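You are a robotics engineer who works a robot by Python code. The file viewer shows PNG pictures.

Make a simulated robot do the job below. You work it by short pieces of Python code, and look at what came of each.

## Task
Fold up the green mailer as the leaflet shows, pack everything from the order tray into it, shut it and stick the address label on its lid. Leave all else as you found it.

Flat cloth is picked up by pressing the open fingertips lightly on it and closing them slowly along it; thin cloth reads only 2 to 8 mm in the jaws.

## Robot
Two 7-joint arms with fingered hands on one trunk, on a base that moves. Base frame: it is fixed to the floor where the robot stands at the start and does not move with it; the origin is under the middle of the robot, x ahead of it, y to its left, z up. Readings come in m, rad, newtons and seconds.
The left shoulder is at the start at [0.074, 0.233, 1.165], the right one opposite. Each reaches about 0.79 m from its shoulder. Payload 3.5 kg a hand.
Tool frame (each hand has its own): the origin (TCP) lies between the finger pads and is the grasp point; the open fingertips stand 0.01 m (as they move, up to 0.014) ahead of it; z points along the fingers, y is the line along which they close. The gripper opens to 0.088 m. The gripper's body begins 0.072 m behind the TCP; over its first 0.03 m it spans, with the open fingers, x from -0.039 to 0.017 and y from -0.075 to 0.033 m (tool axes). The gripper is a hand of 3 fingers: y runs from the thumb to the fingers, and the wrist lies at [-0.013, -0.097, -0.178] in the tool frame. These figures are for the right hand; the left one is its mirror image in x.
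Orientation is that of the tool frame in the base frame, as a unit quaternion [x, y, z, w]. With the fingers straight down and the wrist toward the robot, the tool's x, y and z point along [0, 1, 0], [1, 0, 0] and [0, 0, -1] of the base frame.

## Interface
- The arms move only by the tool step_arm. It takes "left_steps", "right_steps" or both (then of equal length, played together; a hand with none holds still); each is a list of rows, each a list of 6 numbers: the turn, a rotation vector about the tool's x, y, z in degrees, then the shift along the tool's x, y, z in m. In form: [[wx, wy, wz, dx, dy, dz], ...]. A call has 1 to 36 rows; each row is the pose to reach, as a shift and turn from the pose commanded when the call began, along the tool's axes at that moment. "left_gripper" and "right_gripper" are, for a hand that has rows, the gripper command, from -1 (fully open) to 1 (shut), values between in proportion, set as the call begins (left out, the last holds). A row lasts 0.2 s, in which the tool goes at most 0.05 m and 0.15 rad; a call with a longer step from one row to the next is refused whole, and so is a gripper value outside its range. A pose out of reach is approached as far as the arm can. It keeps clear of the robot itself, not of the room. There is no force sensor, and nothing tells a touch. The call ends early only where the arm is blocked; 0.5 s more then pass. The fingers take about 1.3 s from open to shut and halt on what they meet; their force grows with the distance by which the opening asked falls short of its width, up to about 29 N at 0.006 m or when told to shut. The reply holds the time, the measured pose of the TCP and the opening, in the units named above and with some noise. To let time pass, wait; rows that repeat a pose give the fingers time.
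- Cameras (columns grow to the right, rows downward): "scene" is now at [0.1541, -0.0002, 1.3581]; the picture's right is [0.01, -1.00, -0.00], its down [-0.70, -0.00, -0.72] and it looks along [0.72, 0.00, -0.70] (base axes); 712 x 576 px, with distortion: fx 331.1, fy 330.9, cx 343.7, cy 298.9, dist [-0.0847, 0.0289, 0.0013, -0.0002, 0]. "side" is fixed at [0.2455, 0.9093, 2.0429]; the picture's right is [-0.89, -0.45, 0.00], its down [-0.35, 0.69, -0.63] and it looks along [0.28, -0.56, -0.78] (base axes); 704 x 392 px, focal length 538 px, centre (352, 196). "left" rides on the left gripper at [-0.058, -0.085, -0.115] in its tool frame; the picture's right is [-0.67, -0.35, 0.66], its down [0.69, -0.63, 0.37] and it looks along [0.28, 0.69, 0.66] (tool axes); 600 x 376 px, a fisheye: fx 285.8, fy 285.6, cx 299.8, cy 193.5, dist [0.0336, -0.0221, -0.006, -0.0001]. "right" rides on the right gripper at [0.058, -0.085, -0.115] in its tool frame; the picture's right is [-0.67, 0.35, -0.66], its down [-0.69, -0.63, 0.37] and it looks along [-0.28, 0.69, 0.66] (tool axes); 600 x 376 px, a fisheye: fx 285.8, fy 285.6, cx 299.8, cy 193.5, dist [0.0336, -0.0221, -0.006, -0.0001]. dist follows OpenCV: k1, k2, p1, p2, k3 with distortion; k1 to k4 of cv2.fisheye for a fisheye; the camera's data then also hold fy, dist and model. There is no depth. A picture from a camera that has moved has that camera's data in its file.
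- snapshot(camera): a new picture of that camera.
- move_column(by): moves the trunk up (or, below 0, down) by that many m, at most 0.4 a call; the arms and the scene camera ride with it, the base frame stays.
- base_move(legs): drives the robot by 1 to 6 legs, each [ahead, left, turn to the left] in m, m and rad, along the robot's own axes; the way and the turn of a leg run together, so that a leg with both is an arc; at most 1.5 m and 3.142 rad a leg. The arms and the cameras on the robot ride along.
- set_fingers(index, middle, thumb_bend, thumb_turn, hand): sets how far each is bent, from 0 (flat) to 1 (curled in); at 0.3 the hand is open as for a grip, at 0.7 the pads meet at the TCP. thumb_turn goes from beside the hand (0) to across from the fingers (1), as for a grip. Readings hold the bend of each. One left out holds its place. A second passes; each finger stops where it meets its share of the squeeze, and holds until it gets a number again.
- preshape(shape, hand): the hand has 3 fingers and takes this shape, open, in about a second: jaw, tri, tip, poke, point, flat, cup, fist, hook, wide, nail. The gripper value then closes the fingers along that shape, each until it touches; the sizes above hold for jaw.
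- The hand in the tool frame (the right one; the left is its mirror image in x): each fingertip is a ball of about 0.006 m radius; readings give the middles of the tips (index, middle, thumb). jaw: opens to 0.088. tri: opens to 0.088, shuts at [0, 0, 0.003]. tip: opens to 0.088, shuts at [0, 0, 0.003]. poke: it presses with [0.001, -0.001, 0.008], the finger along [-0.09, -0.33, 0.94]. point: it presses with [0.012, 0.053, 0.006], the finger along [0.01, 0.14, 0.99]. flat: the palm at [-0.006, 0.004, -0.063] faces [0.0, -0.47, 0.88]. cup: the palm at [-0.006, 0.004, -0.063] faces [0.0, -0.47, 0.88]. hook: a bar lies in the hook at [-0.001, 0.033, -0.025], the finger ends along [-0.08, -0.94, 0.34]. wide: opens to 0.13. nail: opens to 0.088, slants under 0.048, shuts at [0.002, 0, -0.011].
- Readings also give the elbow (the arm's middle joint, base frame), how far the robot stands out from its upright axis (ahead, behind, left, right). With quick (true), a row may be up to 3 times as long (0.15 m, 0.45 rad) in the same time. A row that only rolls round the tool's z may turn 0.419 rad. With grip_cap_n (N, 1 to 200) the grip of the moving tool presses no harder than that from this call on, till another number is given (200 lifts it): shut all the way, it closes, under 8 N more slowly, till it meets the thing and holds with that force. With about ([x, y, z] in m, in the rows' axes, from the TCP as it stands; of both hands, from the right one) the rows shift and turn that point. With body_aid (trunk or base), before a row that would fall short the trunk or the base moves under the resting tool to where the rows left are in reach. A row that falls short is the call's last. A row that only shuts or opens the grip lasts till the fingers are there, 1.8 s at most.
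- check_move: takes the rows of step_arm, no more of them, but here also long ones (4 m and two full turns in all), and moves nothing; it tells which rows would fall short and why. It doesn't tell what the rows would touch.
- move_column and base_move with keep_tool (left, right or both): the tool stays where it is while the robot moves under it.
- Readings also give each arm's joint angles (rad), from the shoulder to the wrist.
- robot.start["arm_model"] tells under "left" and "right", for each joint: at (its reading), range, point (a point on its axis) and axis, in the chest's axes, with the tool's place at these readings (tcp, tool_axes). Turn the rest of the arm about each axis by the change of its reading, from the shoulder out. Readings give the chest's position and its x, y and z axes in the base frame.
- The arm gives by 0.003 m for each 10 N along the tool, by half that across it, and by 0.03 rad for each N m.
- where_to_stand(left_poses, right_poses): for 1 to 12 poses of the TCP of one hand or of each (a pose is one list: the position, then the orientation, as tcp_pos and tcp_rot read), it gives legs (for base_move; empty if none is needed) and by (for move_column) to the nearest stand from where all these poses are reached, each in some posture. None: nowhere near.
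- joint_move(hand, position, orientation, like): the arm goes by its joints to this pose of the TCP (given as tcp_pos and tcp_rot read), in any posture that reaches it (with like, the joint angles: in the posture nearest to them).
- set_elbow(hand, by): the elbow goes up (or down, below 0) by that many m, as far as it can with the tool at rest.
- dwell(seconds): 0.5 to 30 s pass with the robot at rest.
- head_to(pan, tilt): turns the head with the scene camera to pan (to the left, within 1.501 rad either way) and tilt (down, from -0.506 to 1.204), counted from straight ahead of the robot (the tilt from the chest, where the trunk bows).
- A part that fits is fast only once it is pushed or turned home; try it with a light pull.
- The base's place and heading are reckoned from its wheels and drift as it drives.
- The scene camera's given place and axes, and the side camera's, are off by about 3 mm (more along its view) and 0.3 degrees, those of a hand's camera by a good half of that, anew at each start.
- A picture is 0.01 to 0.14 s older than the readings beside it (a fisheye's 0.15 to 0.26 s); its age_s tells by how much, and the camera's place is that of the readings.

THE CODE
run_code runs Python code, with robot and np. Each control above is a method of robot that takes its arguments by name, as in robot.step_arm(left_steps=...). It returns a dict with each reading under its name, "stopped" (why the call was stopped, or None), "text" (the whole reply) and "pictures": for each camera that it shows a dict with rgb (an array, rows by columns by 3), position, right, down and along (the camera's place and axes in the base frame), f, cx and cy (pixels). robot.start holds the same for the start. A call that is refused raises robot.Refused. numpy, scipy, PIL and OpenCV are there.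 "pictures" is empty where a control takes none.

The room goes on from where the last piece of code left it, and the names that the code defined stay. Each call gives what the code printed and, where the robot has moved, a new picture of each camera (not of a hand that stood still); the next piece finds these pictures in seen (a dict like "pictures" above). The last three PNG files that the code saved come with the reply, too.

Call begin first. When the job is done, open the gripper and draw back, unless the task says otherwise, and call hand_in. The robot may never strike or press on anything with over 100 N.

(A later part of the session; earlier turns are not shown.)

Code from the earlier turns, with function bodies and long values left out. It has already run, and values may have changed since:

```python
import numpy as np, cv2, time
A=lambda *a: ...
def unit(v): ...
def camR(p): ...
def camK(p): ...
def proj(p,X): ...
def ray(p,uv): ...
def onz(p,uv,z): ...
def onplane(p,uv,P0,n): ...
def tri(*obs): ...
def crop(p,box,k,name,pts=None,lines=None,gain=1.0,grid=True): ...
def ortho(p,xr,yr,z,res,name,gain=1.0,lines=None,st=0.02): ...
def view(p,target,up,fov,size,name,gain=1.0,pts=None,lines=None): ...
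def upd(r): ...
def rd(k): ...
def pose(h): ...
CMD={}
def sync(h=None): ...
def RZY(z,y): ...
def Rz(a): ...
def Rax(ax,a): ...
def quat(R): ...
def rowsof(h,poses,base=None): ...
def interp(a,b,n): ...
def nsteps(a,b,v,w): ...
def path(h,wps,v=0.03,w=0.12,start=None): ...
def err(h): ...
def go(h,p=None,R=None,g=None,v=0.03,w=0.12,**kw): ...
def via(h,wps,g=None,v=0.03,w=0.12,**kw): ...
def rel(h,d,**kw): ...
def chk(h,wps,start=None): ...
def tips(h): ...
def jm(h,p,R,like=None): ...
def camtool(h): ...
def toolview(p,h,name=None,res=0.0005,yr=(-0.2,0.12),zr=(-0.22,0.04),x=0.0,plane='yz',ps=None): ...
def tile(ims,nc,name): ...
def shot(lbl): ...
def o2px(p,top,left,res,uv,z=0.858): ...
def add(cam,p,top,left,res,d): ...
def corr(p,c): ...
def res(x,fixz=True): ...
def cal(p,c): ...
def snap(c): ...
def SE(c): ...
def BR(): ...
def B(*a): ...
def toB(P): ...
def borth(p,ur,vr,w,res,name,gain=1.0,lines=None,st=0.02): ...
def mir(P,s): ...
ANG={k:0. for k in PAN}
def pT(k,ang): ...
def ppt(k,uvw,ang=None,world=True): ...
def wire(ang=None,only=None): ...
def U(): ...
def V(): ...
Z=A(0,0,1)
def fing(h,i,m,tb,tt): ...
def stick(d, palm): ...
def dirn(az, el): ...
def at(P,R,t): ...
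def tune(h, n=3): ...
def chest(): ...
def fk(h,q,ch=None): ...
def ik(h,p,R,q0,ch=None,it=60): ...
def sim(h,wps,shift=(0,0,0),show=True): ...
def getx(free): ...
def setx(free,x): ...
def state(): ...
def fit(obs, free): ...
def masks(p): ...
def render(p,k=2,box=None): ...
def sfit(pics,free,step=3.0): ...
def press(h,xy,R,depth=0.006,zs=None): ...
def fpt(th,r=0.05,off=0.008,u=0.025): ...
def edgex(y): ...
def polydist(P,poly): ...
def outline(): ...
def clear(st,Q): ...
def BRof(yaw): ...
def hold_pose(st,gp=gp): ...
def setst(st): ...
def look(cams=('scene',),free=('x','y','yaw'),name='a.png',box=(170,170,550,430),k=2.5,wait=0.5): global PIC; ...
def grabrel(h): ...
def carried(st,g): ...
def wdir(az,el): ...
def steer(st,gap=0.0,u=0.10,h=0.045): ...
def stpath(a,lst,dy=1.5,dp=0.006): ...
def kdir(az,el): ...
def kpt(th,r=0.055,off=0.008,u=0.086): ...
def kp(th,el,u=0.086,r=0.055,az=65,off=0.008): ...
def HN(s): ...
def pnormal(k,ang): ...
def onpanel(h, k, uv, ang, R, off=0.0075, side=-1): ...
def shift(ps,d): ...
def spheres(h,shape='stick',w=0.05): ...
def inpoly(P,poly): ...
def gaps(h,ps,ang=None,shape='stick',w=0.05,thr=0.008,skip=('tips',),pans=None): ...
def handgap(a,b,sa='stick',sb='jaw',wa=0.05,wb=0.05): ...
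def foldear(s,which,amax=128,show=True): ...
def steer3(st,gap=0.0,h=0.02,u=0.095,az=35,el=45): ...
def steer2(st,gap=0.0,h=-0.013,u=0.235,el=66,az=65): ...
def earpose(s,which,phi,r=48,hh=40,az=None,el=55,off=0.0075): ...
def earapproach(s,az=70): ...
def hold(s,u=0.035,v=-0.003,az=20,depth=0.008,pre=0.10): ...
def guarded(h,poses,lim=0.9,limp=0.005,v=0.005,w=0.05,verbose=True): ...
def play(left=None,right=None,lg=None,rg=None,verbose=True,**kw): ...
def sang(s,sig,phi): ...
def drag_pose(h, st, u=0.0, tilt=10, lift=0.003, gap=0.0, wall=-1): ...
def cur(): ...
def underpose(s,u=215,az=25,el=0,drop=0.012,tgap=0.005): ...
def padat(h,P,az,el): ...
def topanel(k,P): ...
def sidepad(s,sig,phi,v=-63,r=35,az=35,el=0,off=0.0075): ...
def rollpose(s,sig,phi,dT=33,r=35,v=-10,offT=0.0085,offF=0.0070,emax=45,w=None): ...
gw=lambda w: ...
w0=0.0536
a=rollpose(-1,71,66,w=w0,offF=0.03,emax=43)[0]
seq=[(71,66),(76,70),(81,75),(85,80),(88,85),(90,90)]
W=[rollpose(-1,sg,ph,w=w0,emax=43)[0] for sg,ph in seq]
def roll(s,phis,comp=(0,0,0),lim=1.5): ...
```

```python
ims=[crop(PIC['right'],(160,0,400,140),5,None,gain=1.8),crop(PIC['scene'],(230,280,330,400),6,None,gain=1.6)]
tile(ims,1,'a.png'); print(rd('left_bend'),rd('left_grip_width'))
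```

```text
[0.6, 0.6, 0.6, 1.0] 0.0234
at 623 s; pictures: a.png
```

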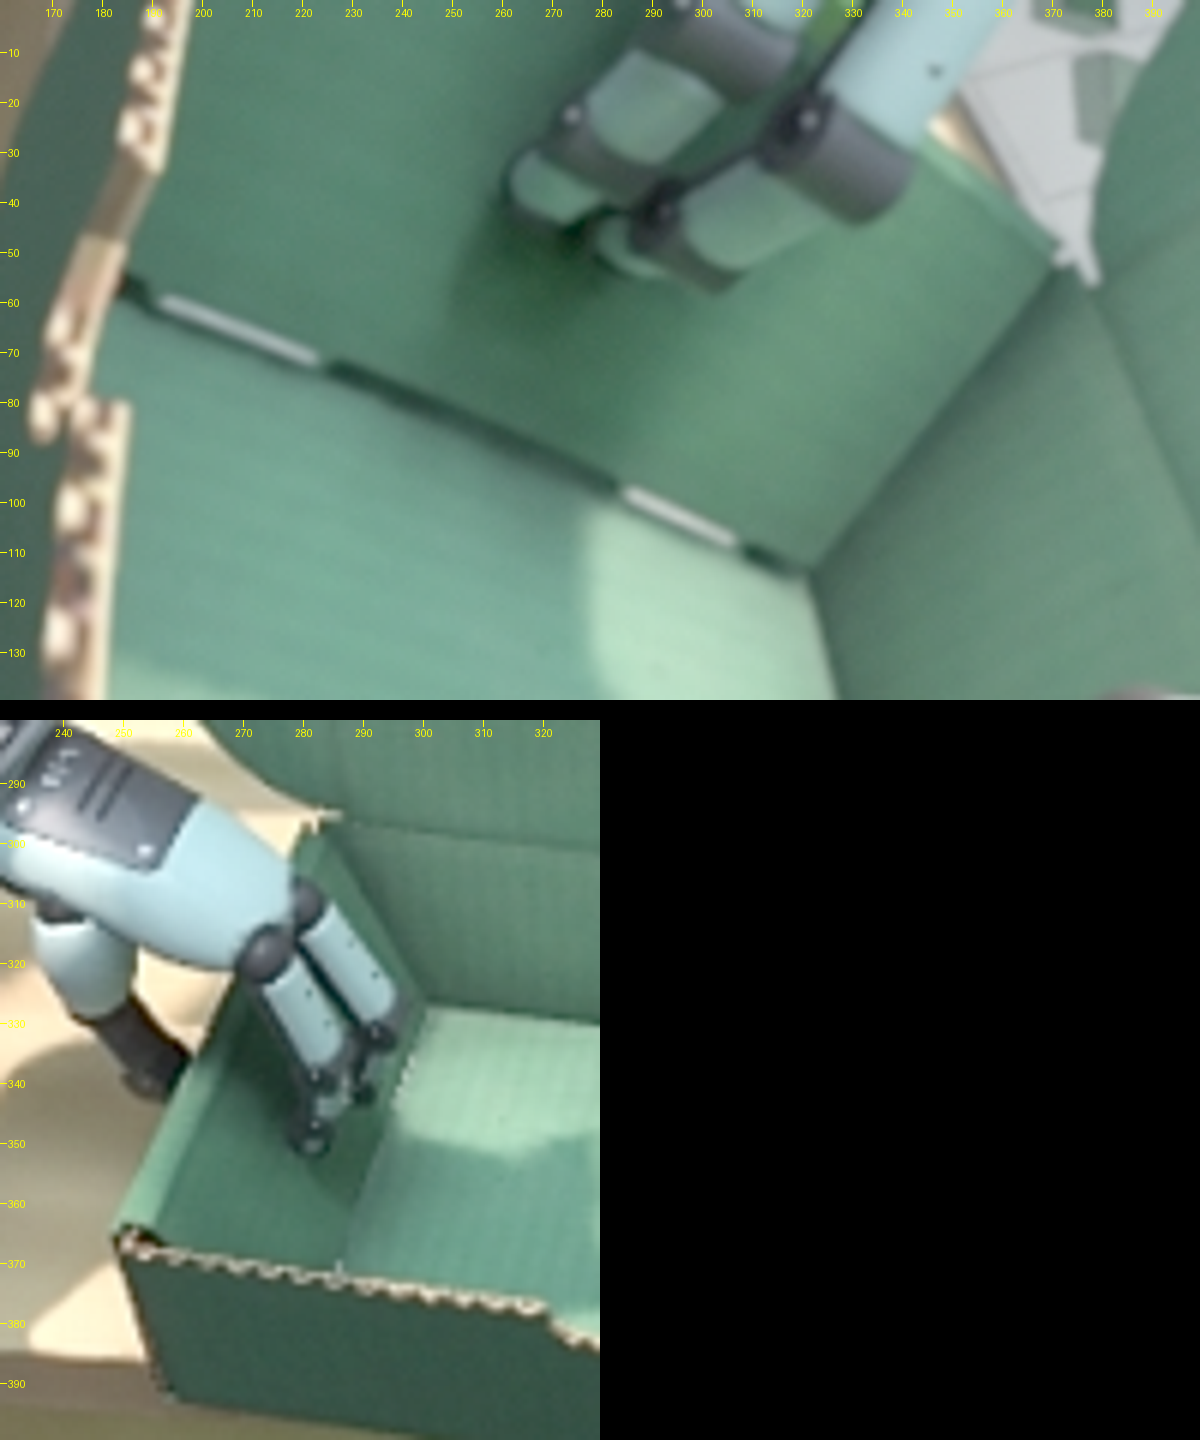

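```python
def pinchpose(s,w,e,hT=0.0385,uT=0.1228,v=-0.010):
    inn=-s*U(); y=inn*np.cos(np.radians(e))+Z*np.sin(np.radians(e)); z=inn*np.sin(np.radians(e))-Z*np.cos(np.radians(e))
    T=B(s*uT,v,hT); return (T+y*(w/2+0.006)-z*0.003,RZY(z,y))
comp=-U()*0.002
for w,e in((0.017,7),(0.012,8)):
    ps=pinchpose(-1,w+0.0015,e); go('left',ps[0]+comp,ps[1],g=gw(w),v=0.002,verbose=False); upd(robot.dwell(seconds=0.5)); E=err('left')
    print('w %.4f/%.4f'%(rd('left_grip_width'),w),(E[0]*1000).round(1),E[1].round(1),(toB(tips('left'))[[0,2]]*1000).round(1).tolist())
ANG.update(sang(-1,90,175)); ANG.update(F=87,eFl=90,eKl=90)
look(cams=('scene','left','right'),free=(),box=(150,250,400,440),k=3.8,wait=0)
ims=[crop(PIC['right'],(160,0,400,140),5,None,gain=1.8),crop(PIC['scene'],(230,280,330,400),6,None,gain=1.6)]
tile(ims,1,'b.png')
```

```text
w 0.0170/0.0170 [ 0.2 -1.5 -1.4] [-0.  -0.1 -0.1] [[-93.0, -14.9, 40.5], [-122.3, -9.3, 38.0]]
w 0.0156/0.0120 [-0.8 -2.4 -1.7] [ 0.1  0.2 -0.1] [[-96.1, -16.6, 40.5], [-120.4, -10.0, 38.9]]
at 628 s; pictures: scene, left, side, a.png, b.png
```

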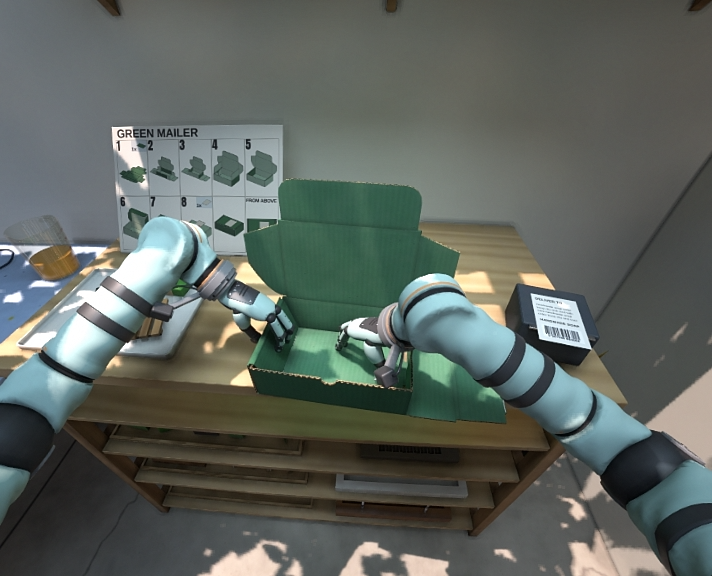

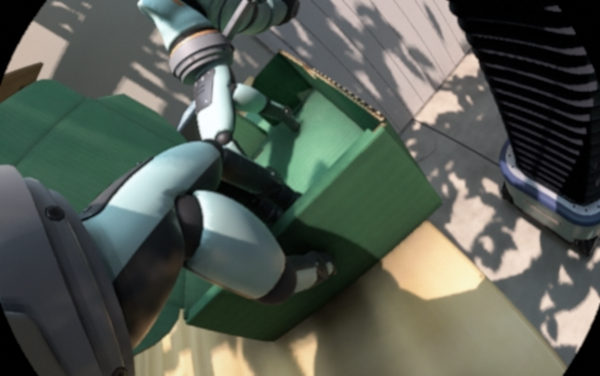

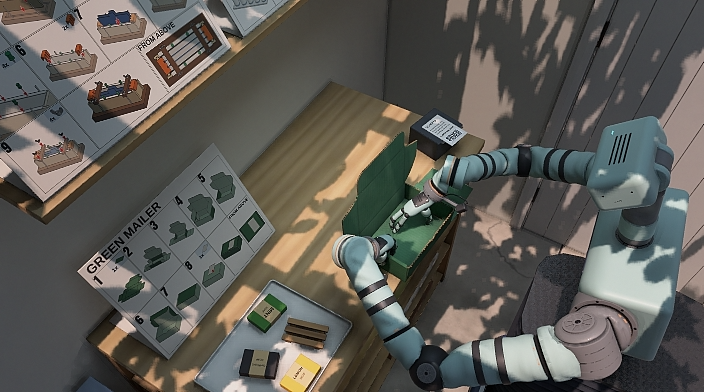

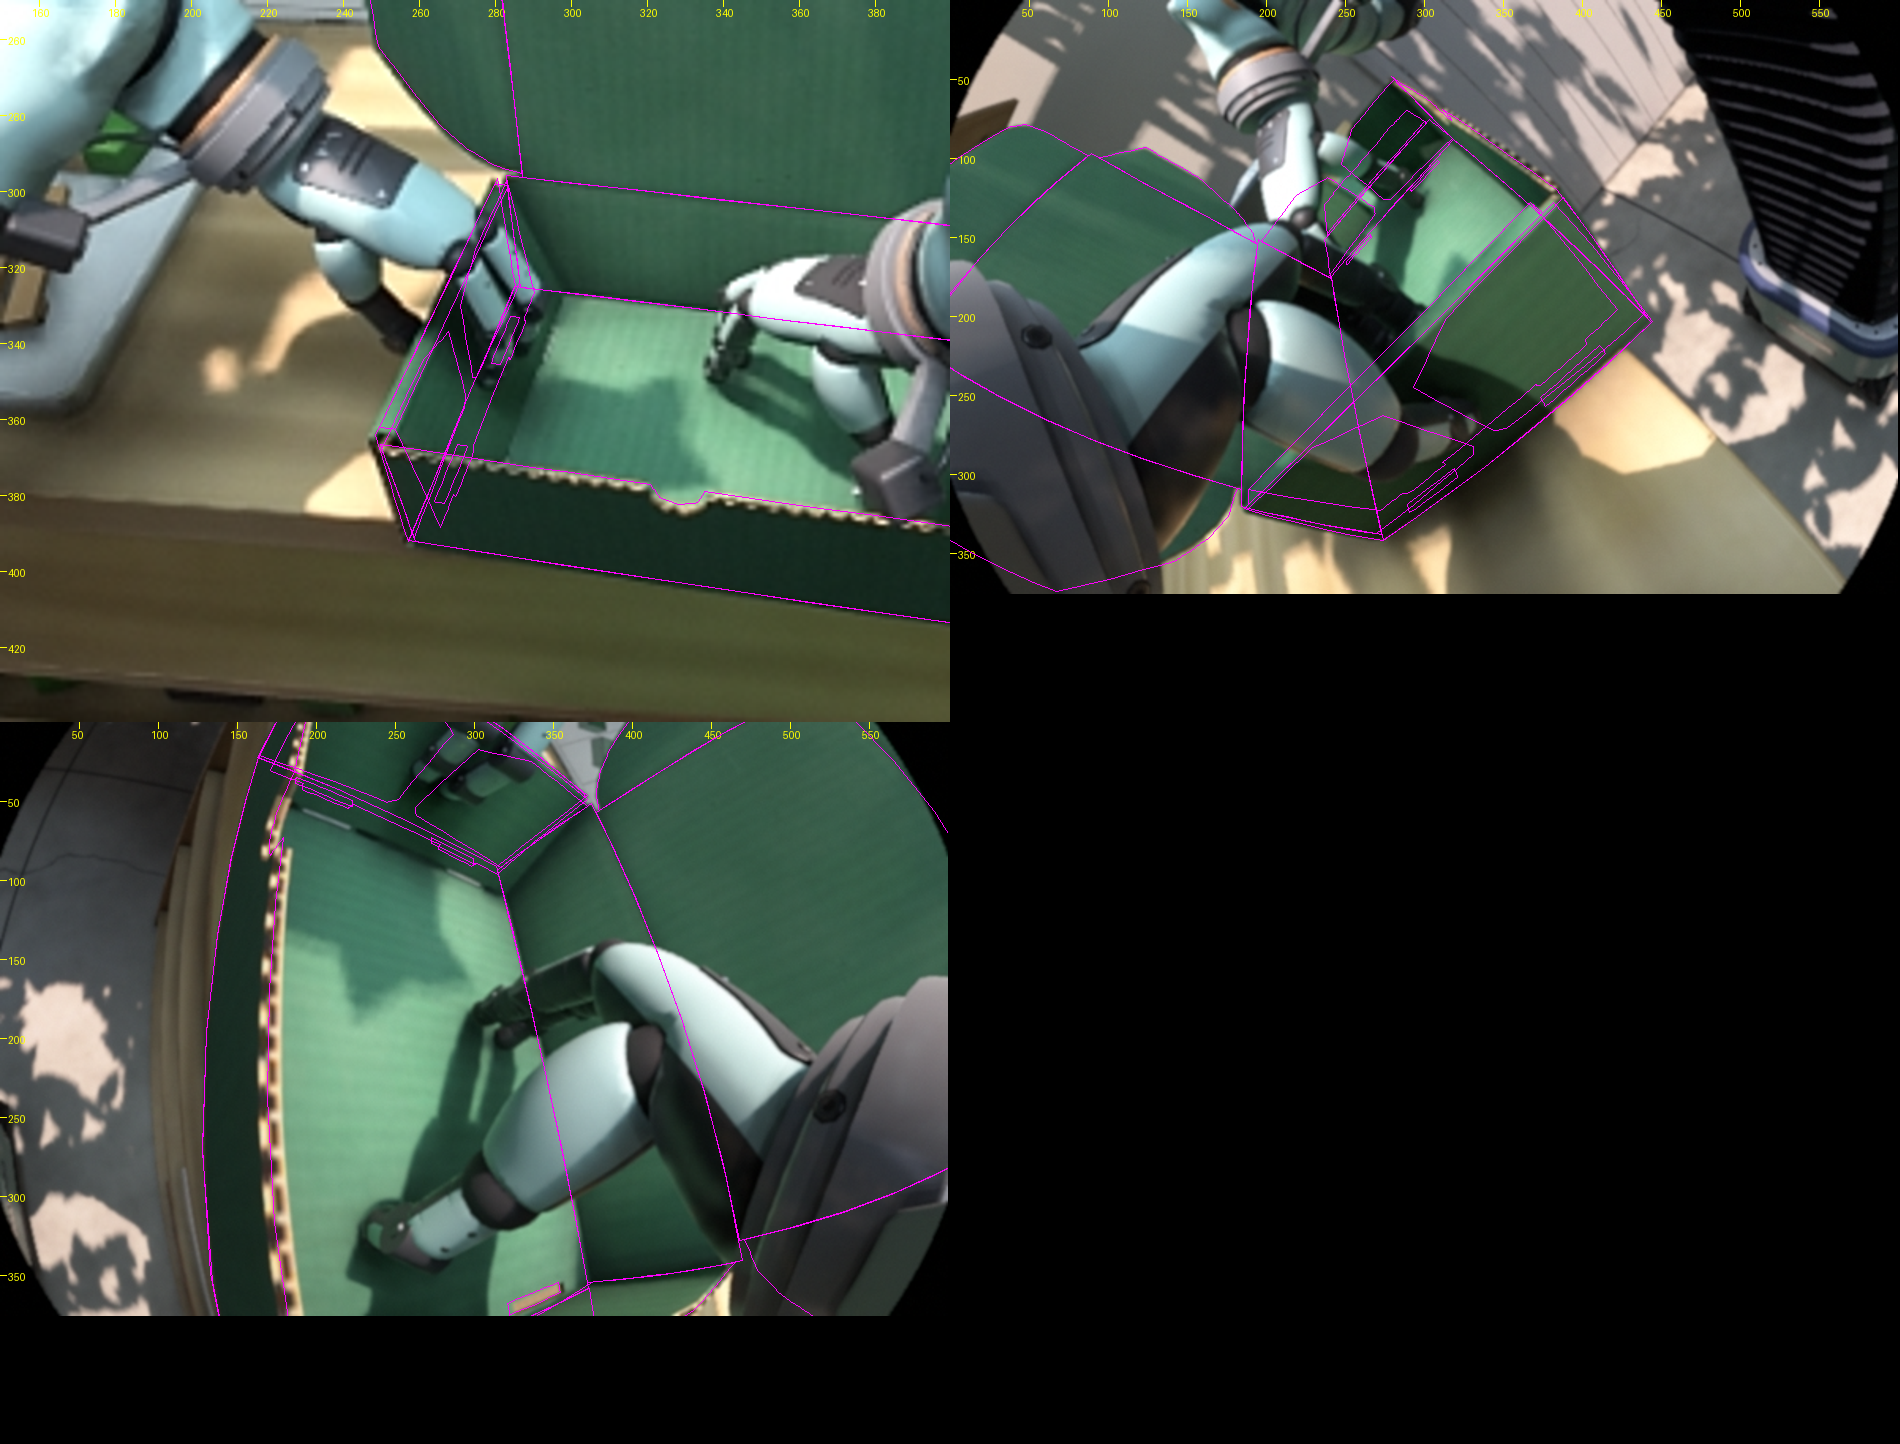

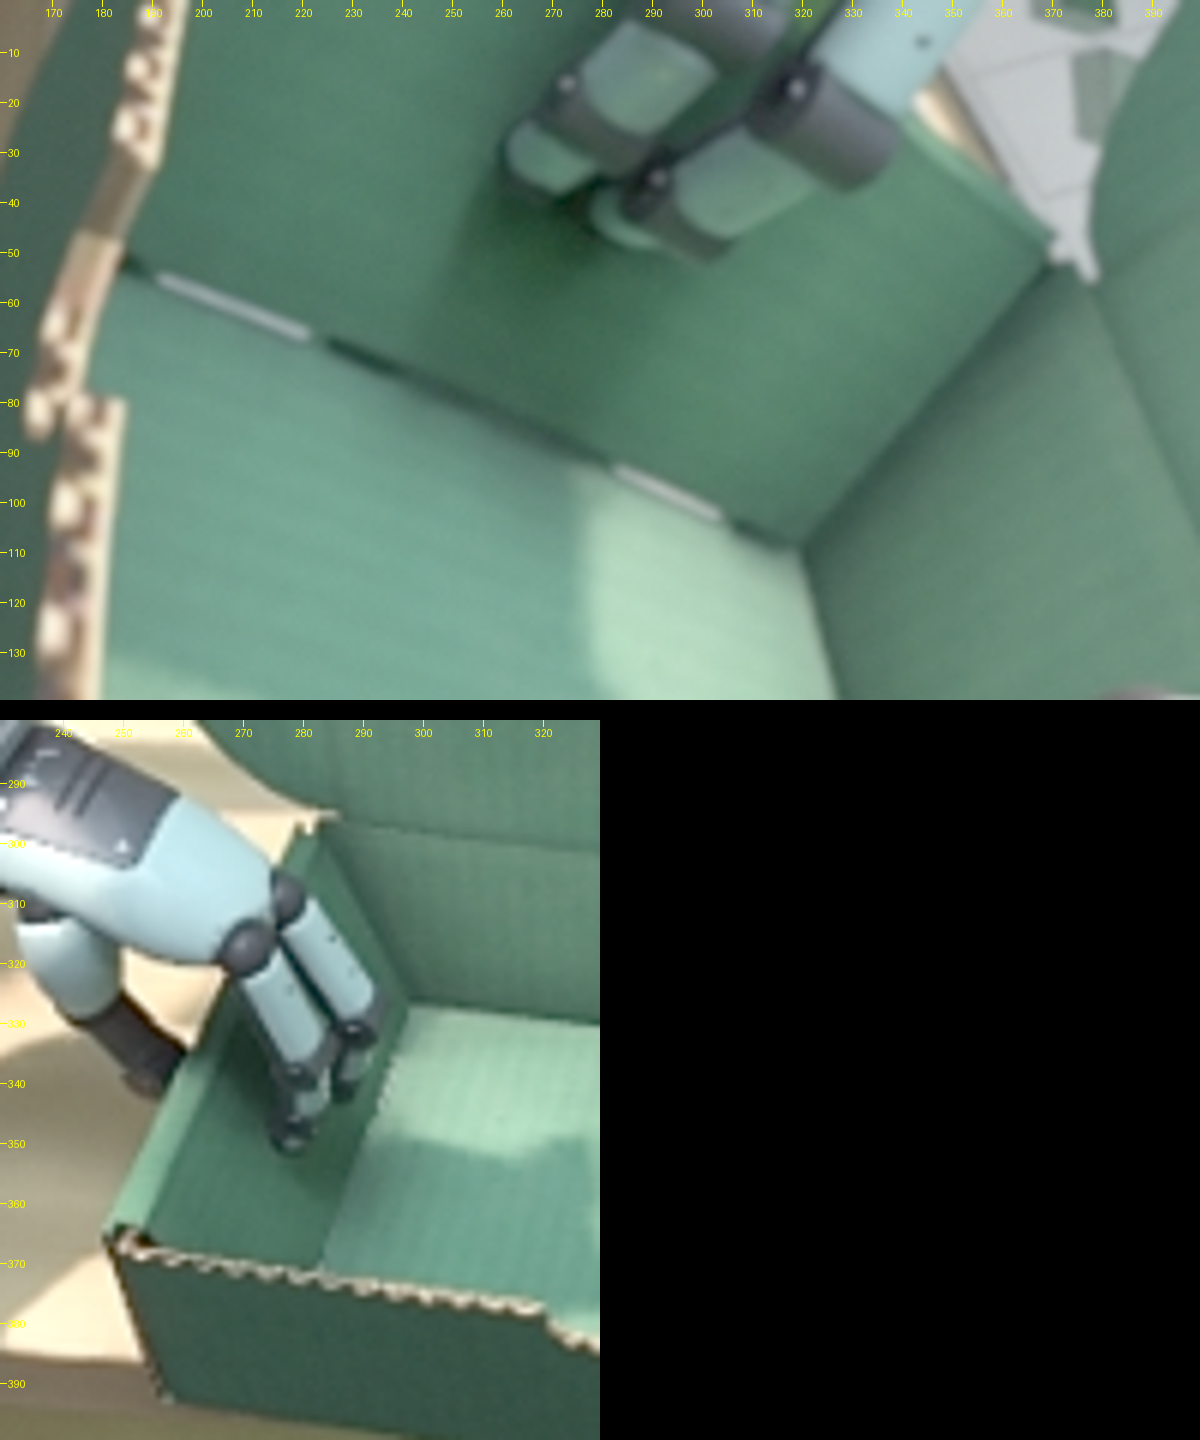

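```python
ANG.update(F=85)
for px in ((192,56),(221,67),(283,94),(303,103)): print(toB(onz(PIC['right'],px,0.8525))*1000)
ims=[]
for R_,I_ in ((82,82),(115,50)):
    ANG.update(Rl=R_,Il=I_)
    L=wire(only=['Sl','Rl','Il'])
    ims+=[crop(PIC['scene'],(240,345,280,385),15,None,gain=1.6,lines=L),crop(PIC['left'],(350,105,410,165),10,None,gain=1.6,lines=L),crop(PIC['right'],(290,20,390,120),6,None,gain=1.6,lines=L)]
ims+=[crop(PIC['scene'],(240,345,280,385),15,None,gain=1.6),crop(PIC['left'],(350,105,410,165),10,None,gain=1.6),crop(PIC['right'],(290,20,390,120),6,None,gain=1.6)]
tile(ims,3,'a.png')
```

```text
[-87.9921 -48.8746   1.5   ]
[-88.5459 -26.1821   1.5   ]
[-88.6623  30.6839   1.5   ]
[-89.2116  53.0101   1.5   ]
at 628 s; pictures: a.png
```

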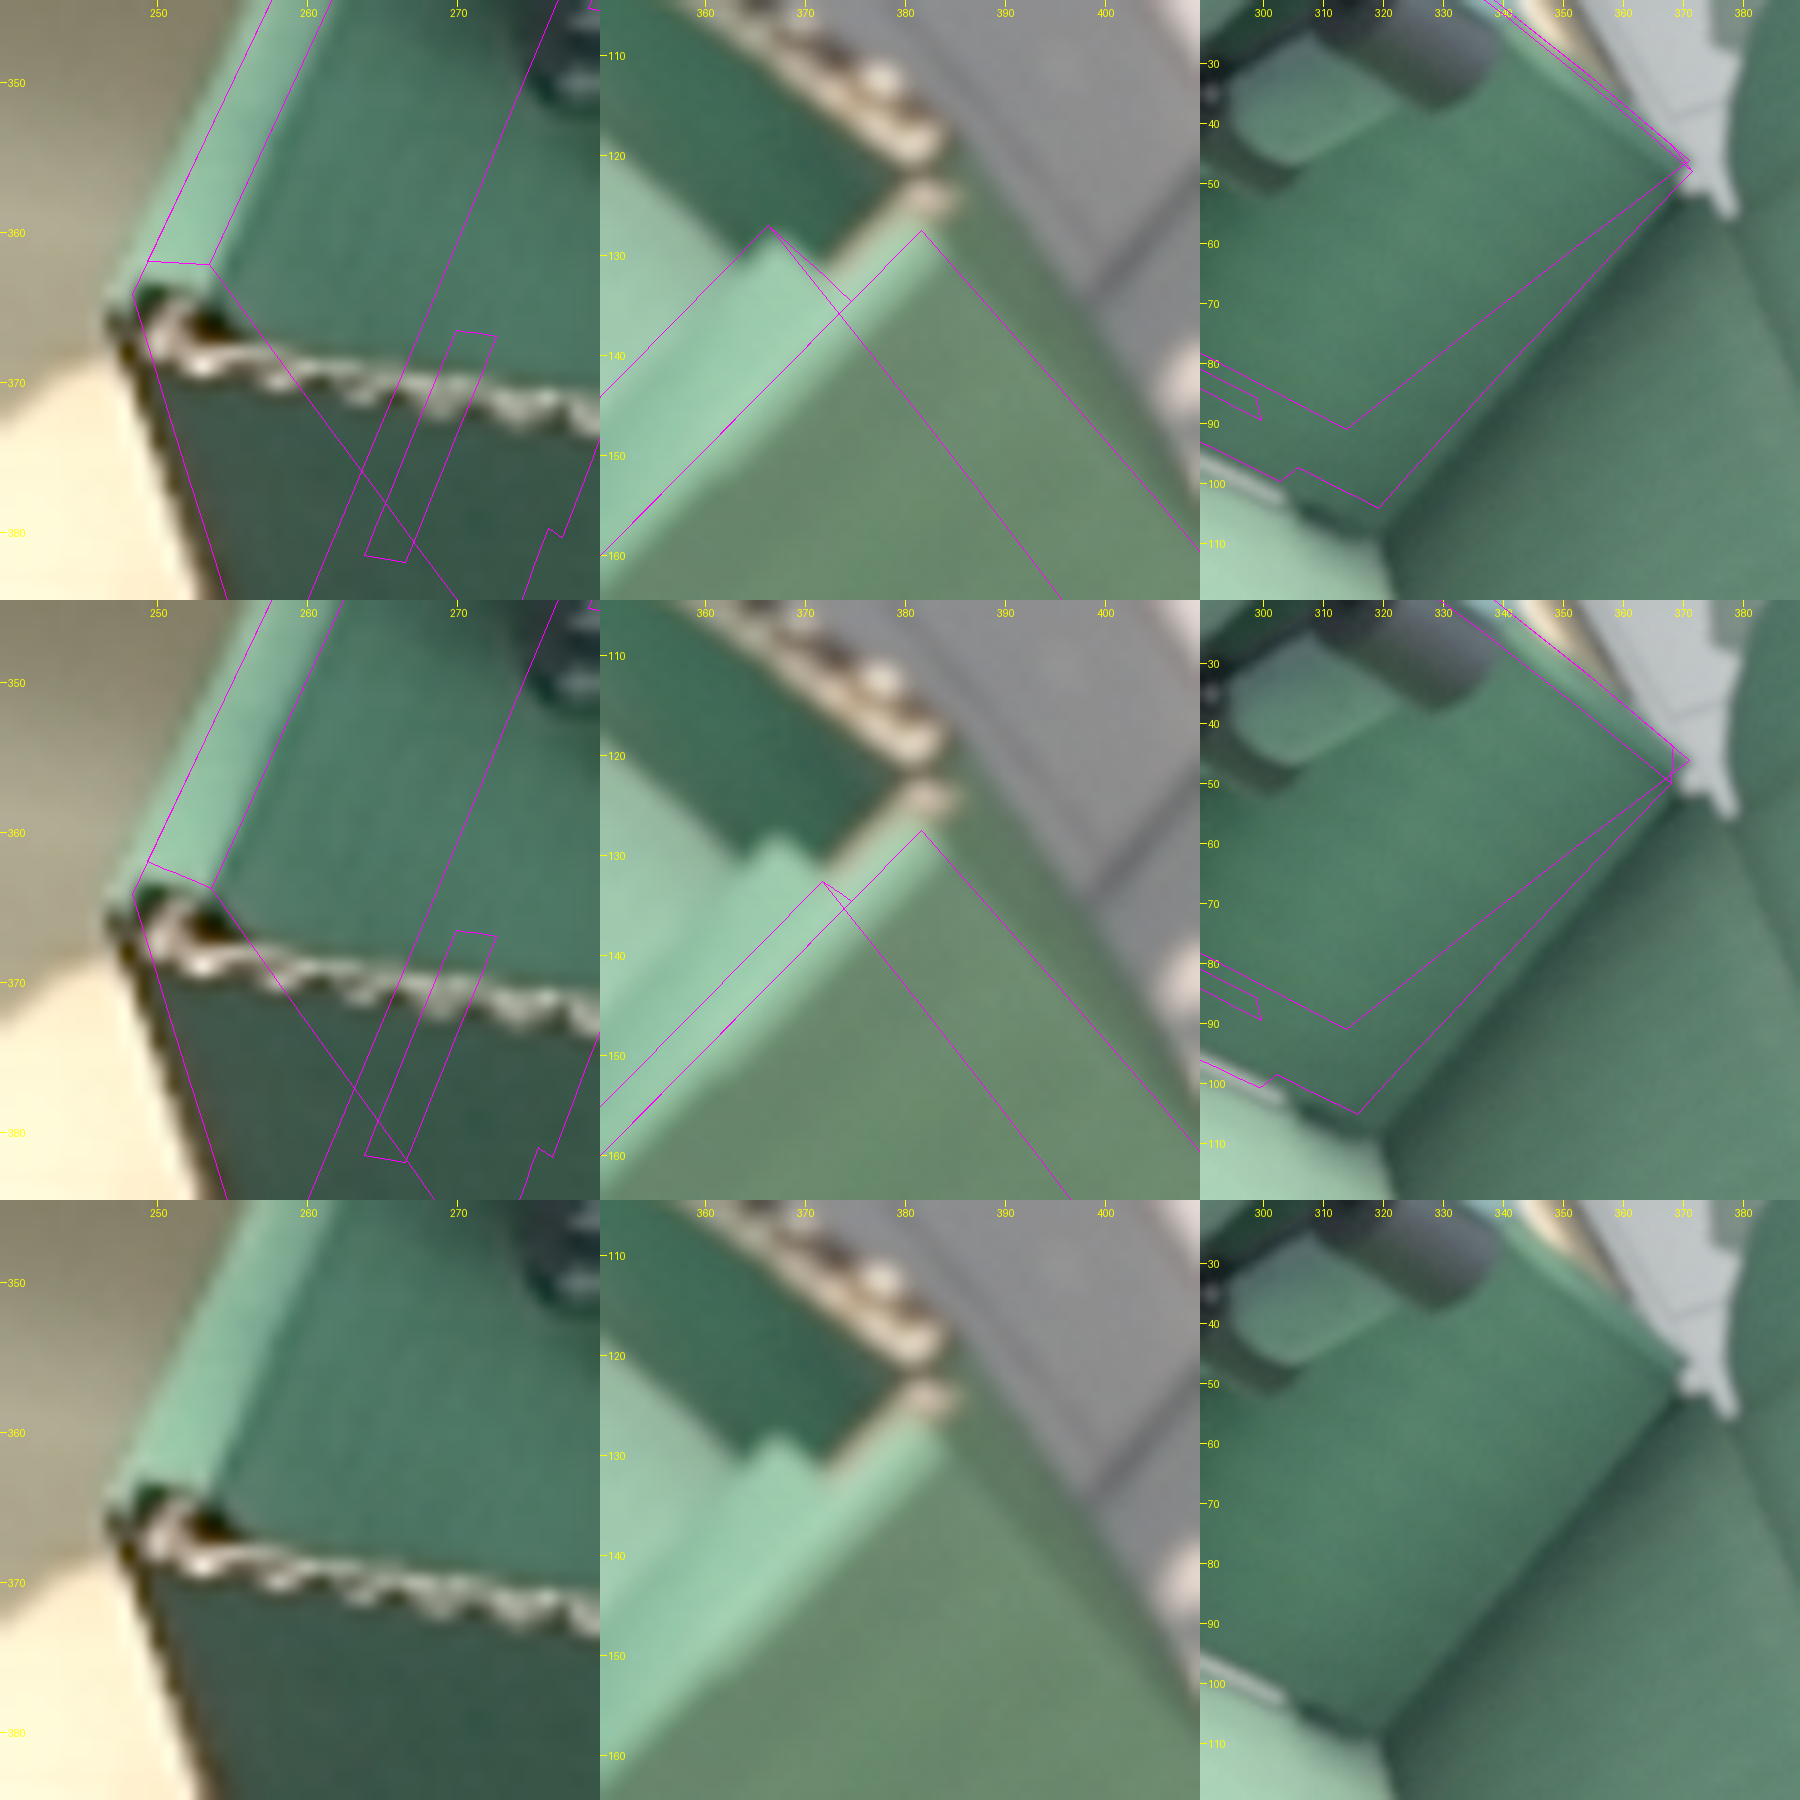

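```python
def rep(h):
    E=err(h); print(h,'w %.4f'%rd(h+'_grip_width'),(E[0]*1000).round(1),E[1].round(1),(toB(tips(h))*1000).round(1).tolist(),rd(h+'_bend'))
ps=pinchpose(-1,0.010,8); go('left',ps[0]+comp,ps[1],g=1,v=0.002,verbose=False); upd(robot.dwell(seconds=1.0)); rep('left'); rep('right')
PIC={c:snap(c) for c in ('scene','right')}
ims=[crop(PIC['right'],(160,0,400,140),5,None,gain=1.8),crop(PIC['scene'],(230,280,330,400),6,None,gain=1.6)]
tile(ims,1,'b.png')
```

```text
left w 0.0132 [-0.7 -2.9 -1.7] [-0.   0.2 -0.3] [[-97.2, -15.5, 40.3], [-97.1, -0.6, 40.5], [-121.7, -9.8, 38.7]] [0.63, 0.62, 0.64, 1.0]
right w 0.0765 [-1.5 -0.6  6.2] [ 0.3 -0.5 -0. ] [[-4.4, 28.4, 8.0], [4.4, 38.8, 7.6], [73.0, -28.7, 8.0]] [0.3, 0.3, 0.38, 0.97]
at 632 s; pictures: scene, side, b.png
```

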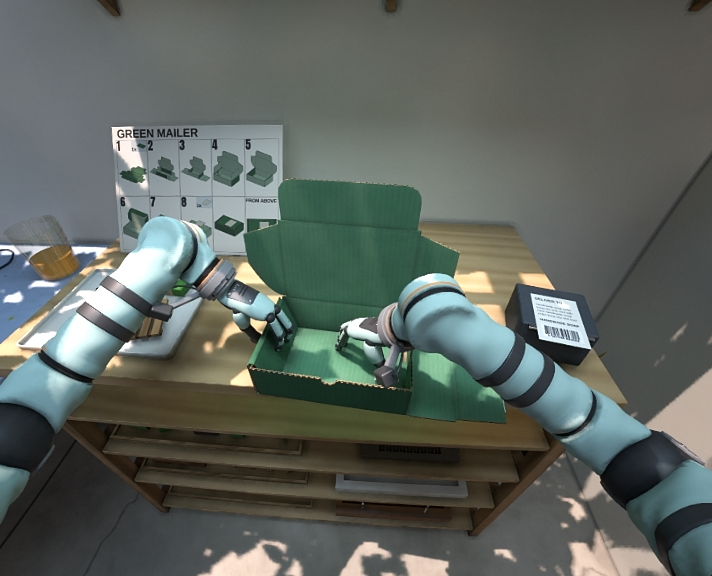

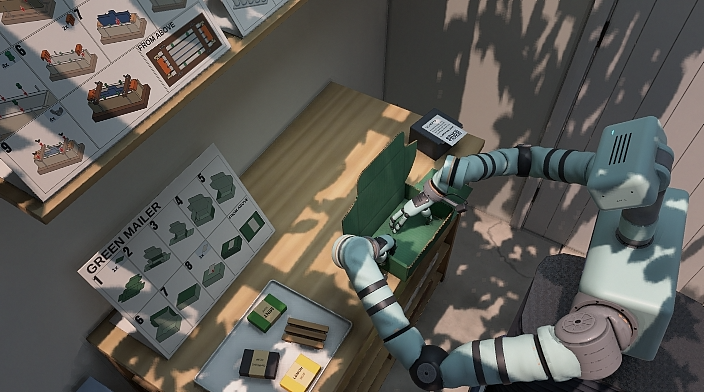

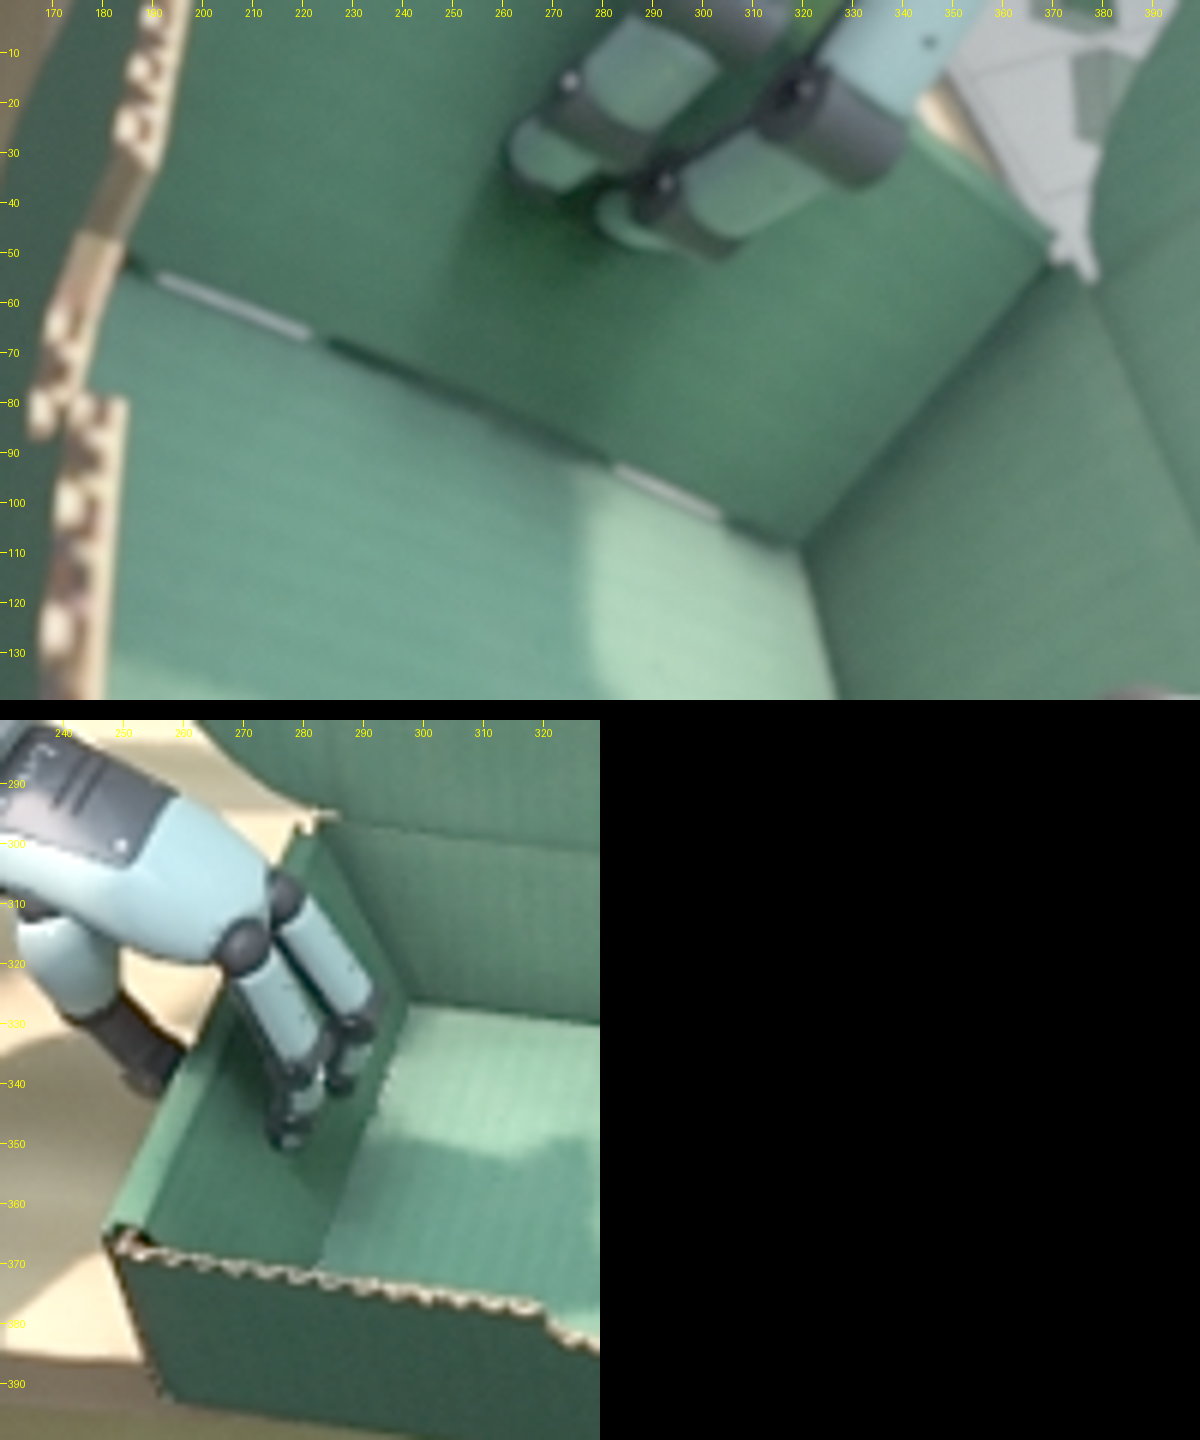

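```python
for e in (13,18):
    ps=pinchpose(-1,0.010,e); go('left',ps[0]+comp,ps[1],g=1,v=0.002,w=0.03,verbose=False,grip_cap_n=200); upd(robot.dwell(seconds=0.5)); rep('left')
PIC={c:snap(c) for c in ('scene','right')}
ims=[crop(PIC['right'],(160,0,400,140),5,None,gain=1.8),crop(PIC['scene'],(230,280,330,400),6,None,gain=1.6)]
tile(ims,1,'b.png')
```

```text
left w 0.0131 [-1.1 -4.3 -1.8] [-0.  -0.1 -0. ] [[-95.7, -14.2, 43.0], [-96.5, 0.6, 42.6], [-119.6, -9.1, 37.7]] [0.63, 0.62, 0.64, 1.0]
left w 0.0120 [-1.  -2.3 -3.2] [ 0.5  0.  -0.1] [[-100.4, -15.1, 42.0], [-99.7, 0.2, 42.6], [-121.0, -9.5, 38.0]] [0.65, 0.64, 0.65, 1.0]
at 637 s; pictures: scene, left, side, b.png
```

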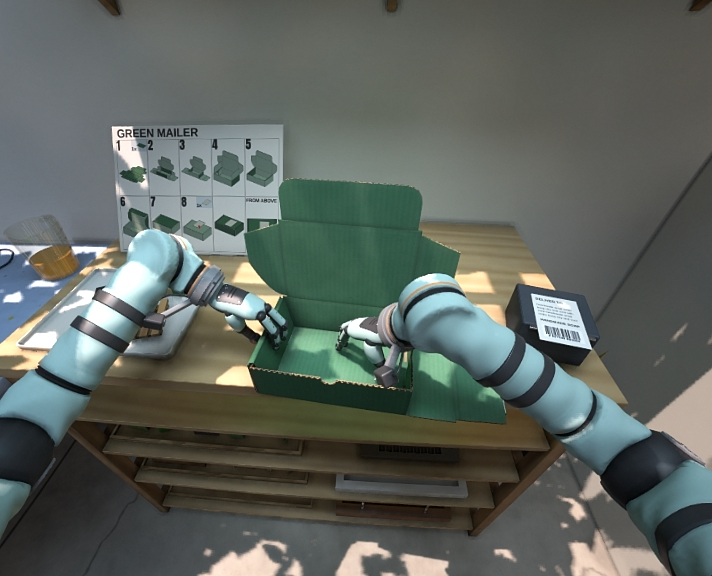

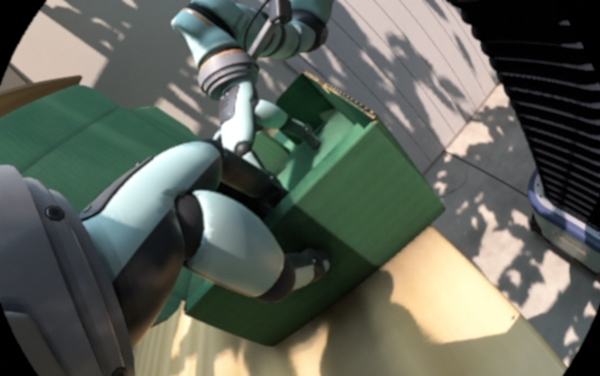

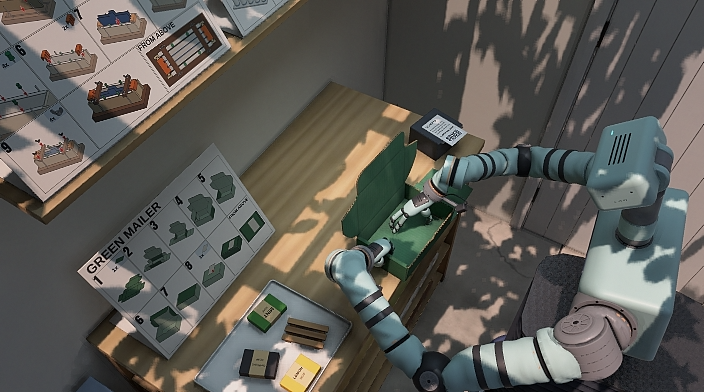

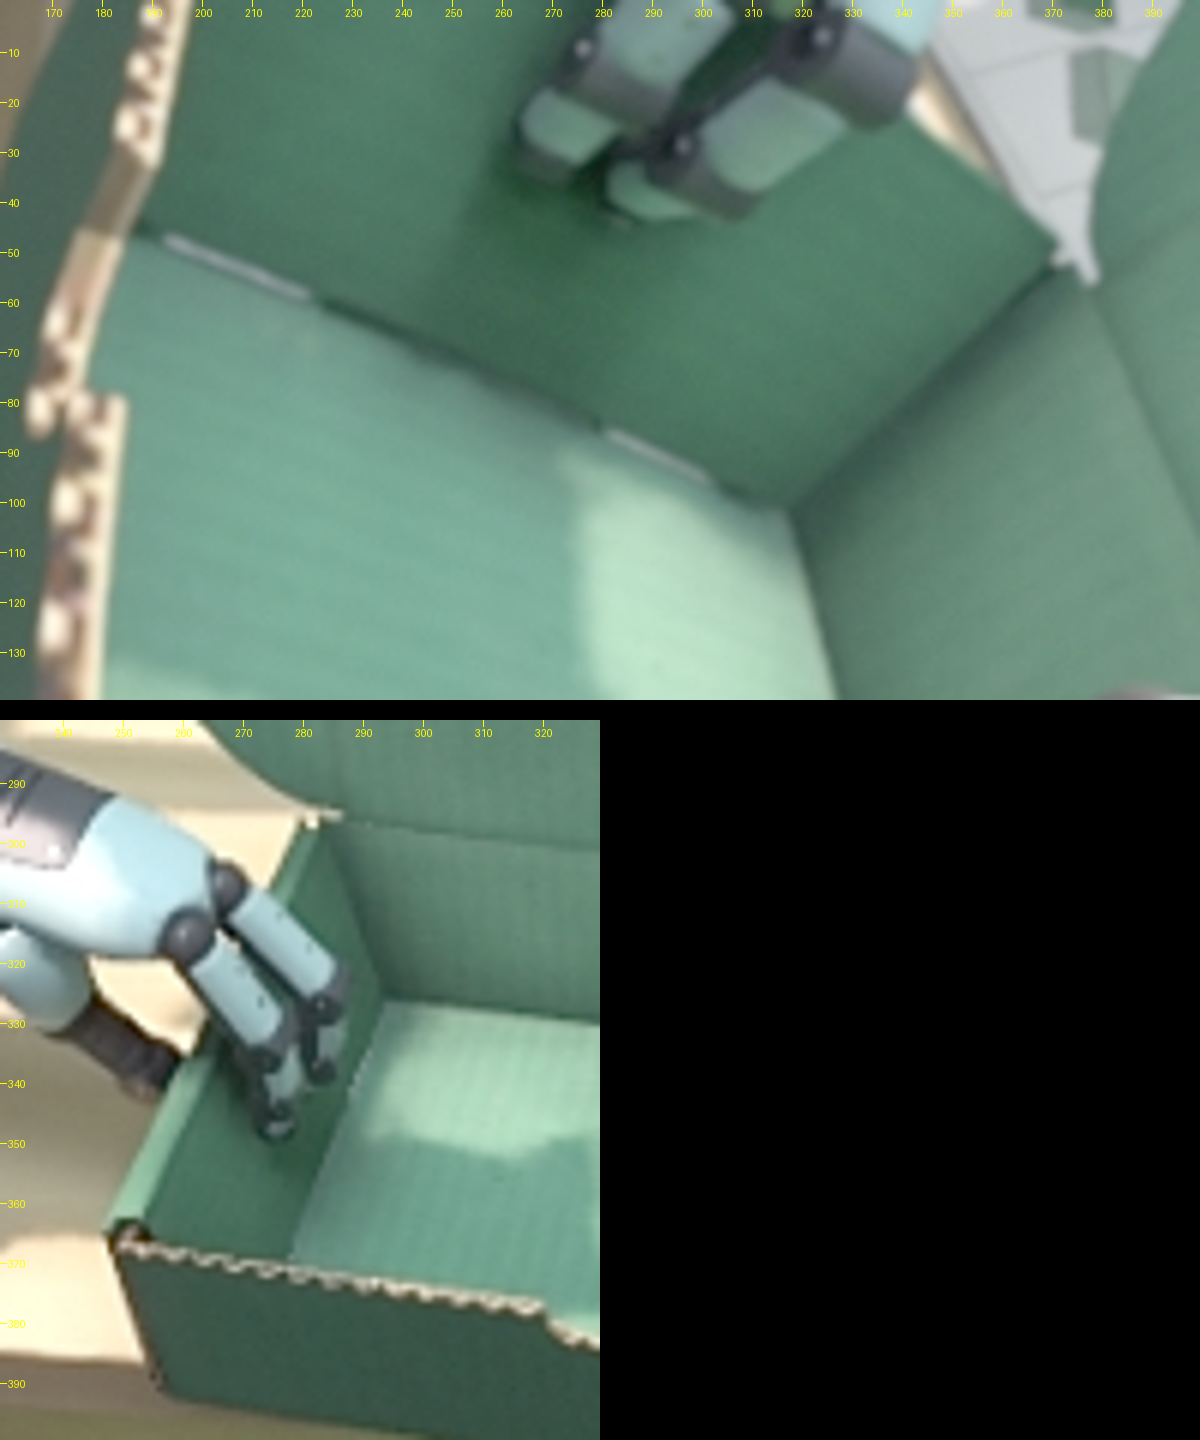

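```python
ps=pinchpose(-1,0.007,21,hT=0.0395); go('left',ps[0]+comp,ps[1],g=1,v=0.002,w=0.03,verbose=False); upd(robot.dwell(seconds=1.0)); rep('left')
def tabview():
    global PIC
    PIC={c:snap(c) for c in ('scene','right')}
    L=wire(only=['base'])
    ims=[crop(PIC['right'],(160,0,400,140),5,None,gain=1.8,lines=L),crop(PIC['scene'],(230,280,330,400),6,None,gain=1.6)]
    tile(ims,1,'b.png')
tabview()
```

```text
left w 0.0082 [-0.3 -3.5 -2.7] [ 0.3  0.3 -0.1] [[-103.7, -14.9, 43.6], [-104.5, 0.7, 44.6], [-119.9, -9.3, 39.7]] [0.69, 0.68, 0.66, 1.0]
at 640 s; pictures: scene, left, side, b.png
```

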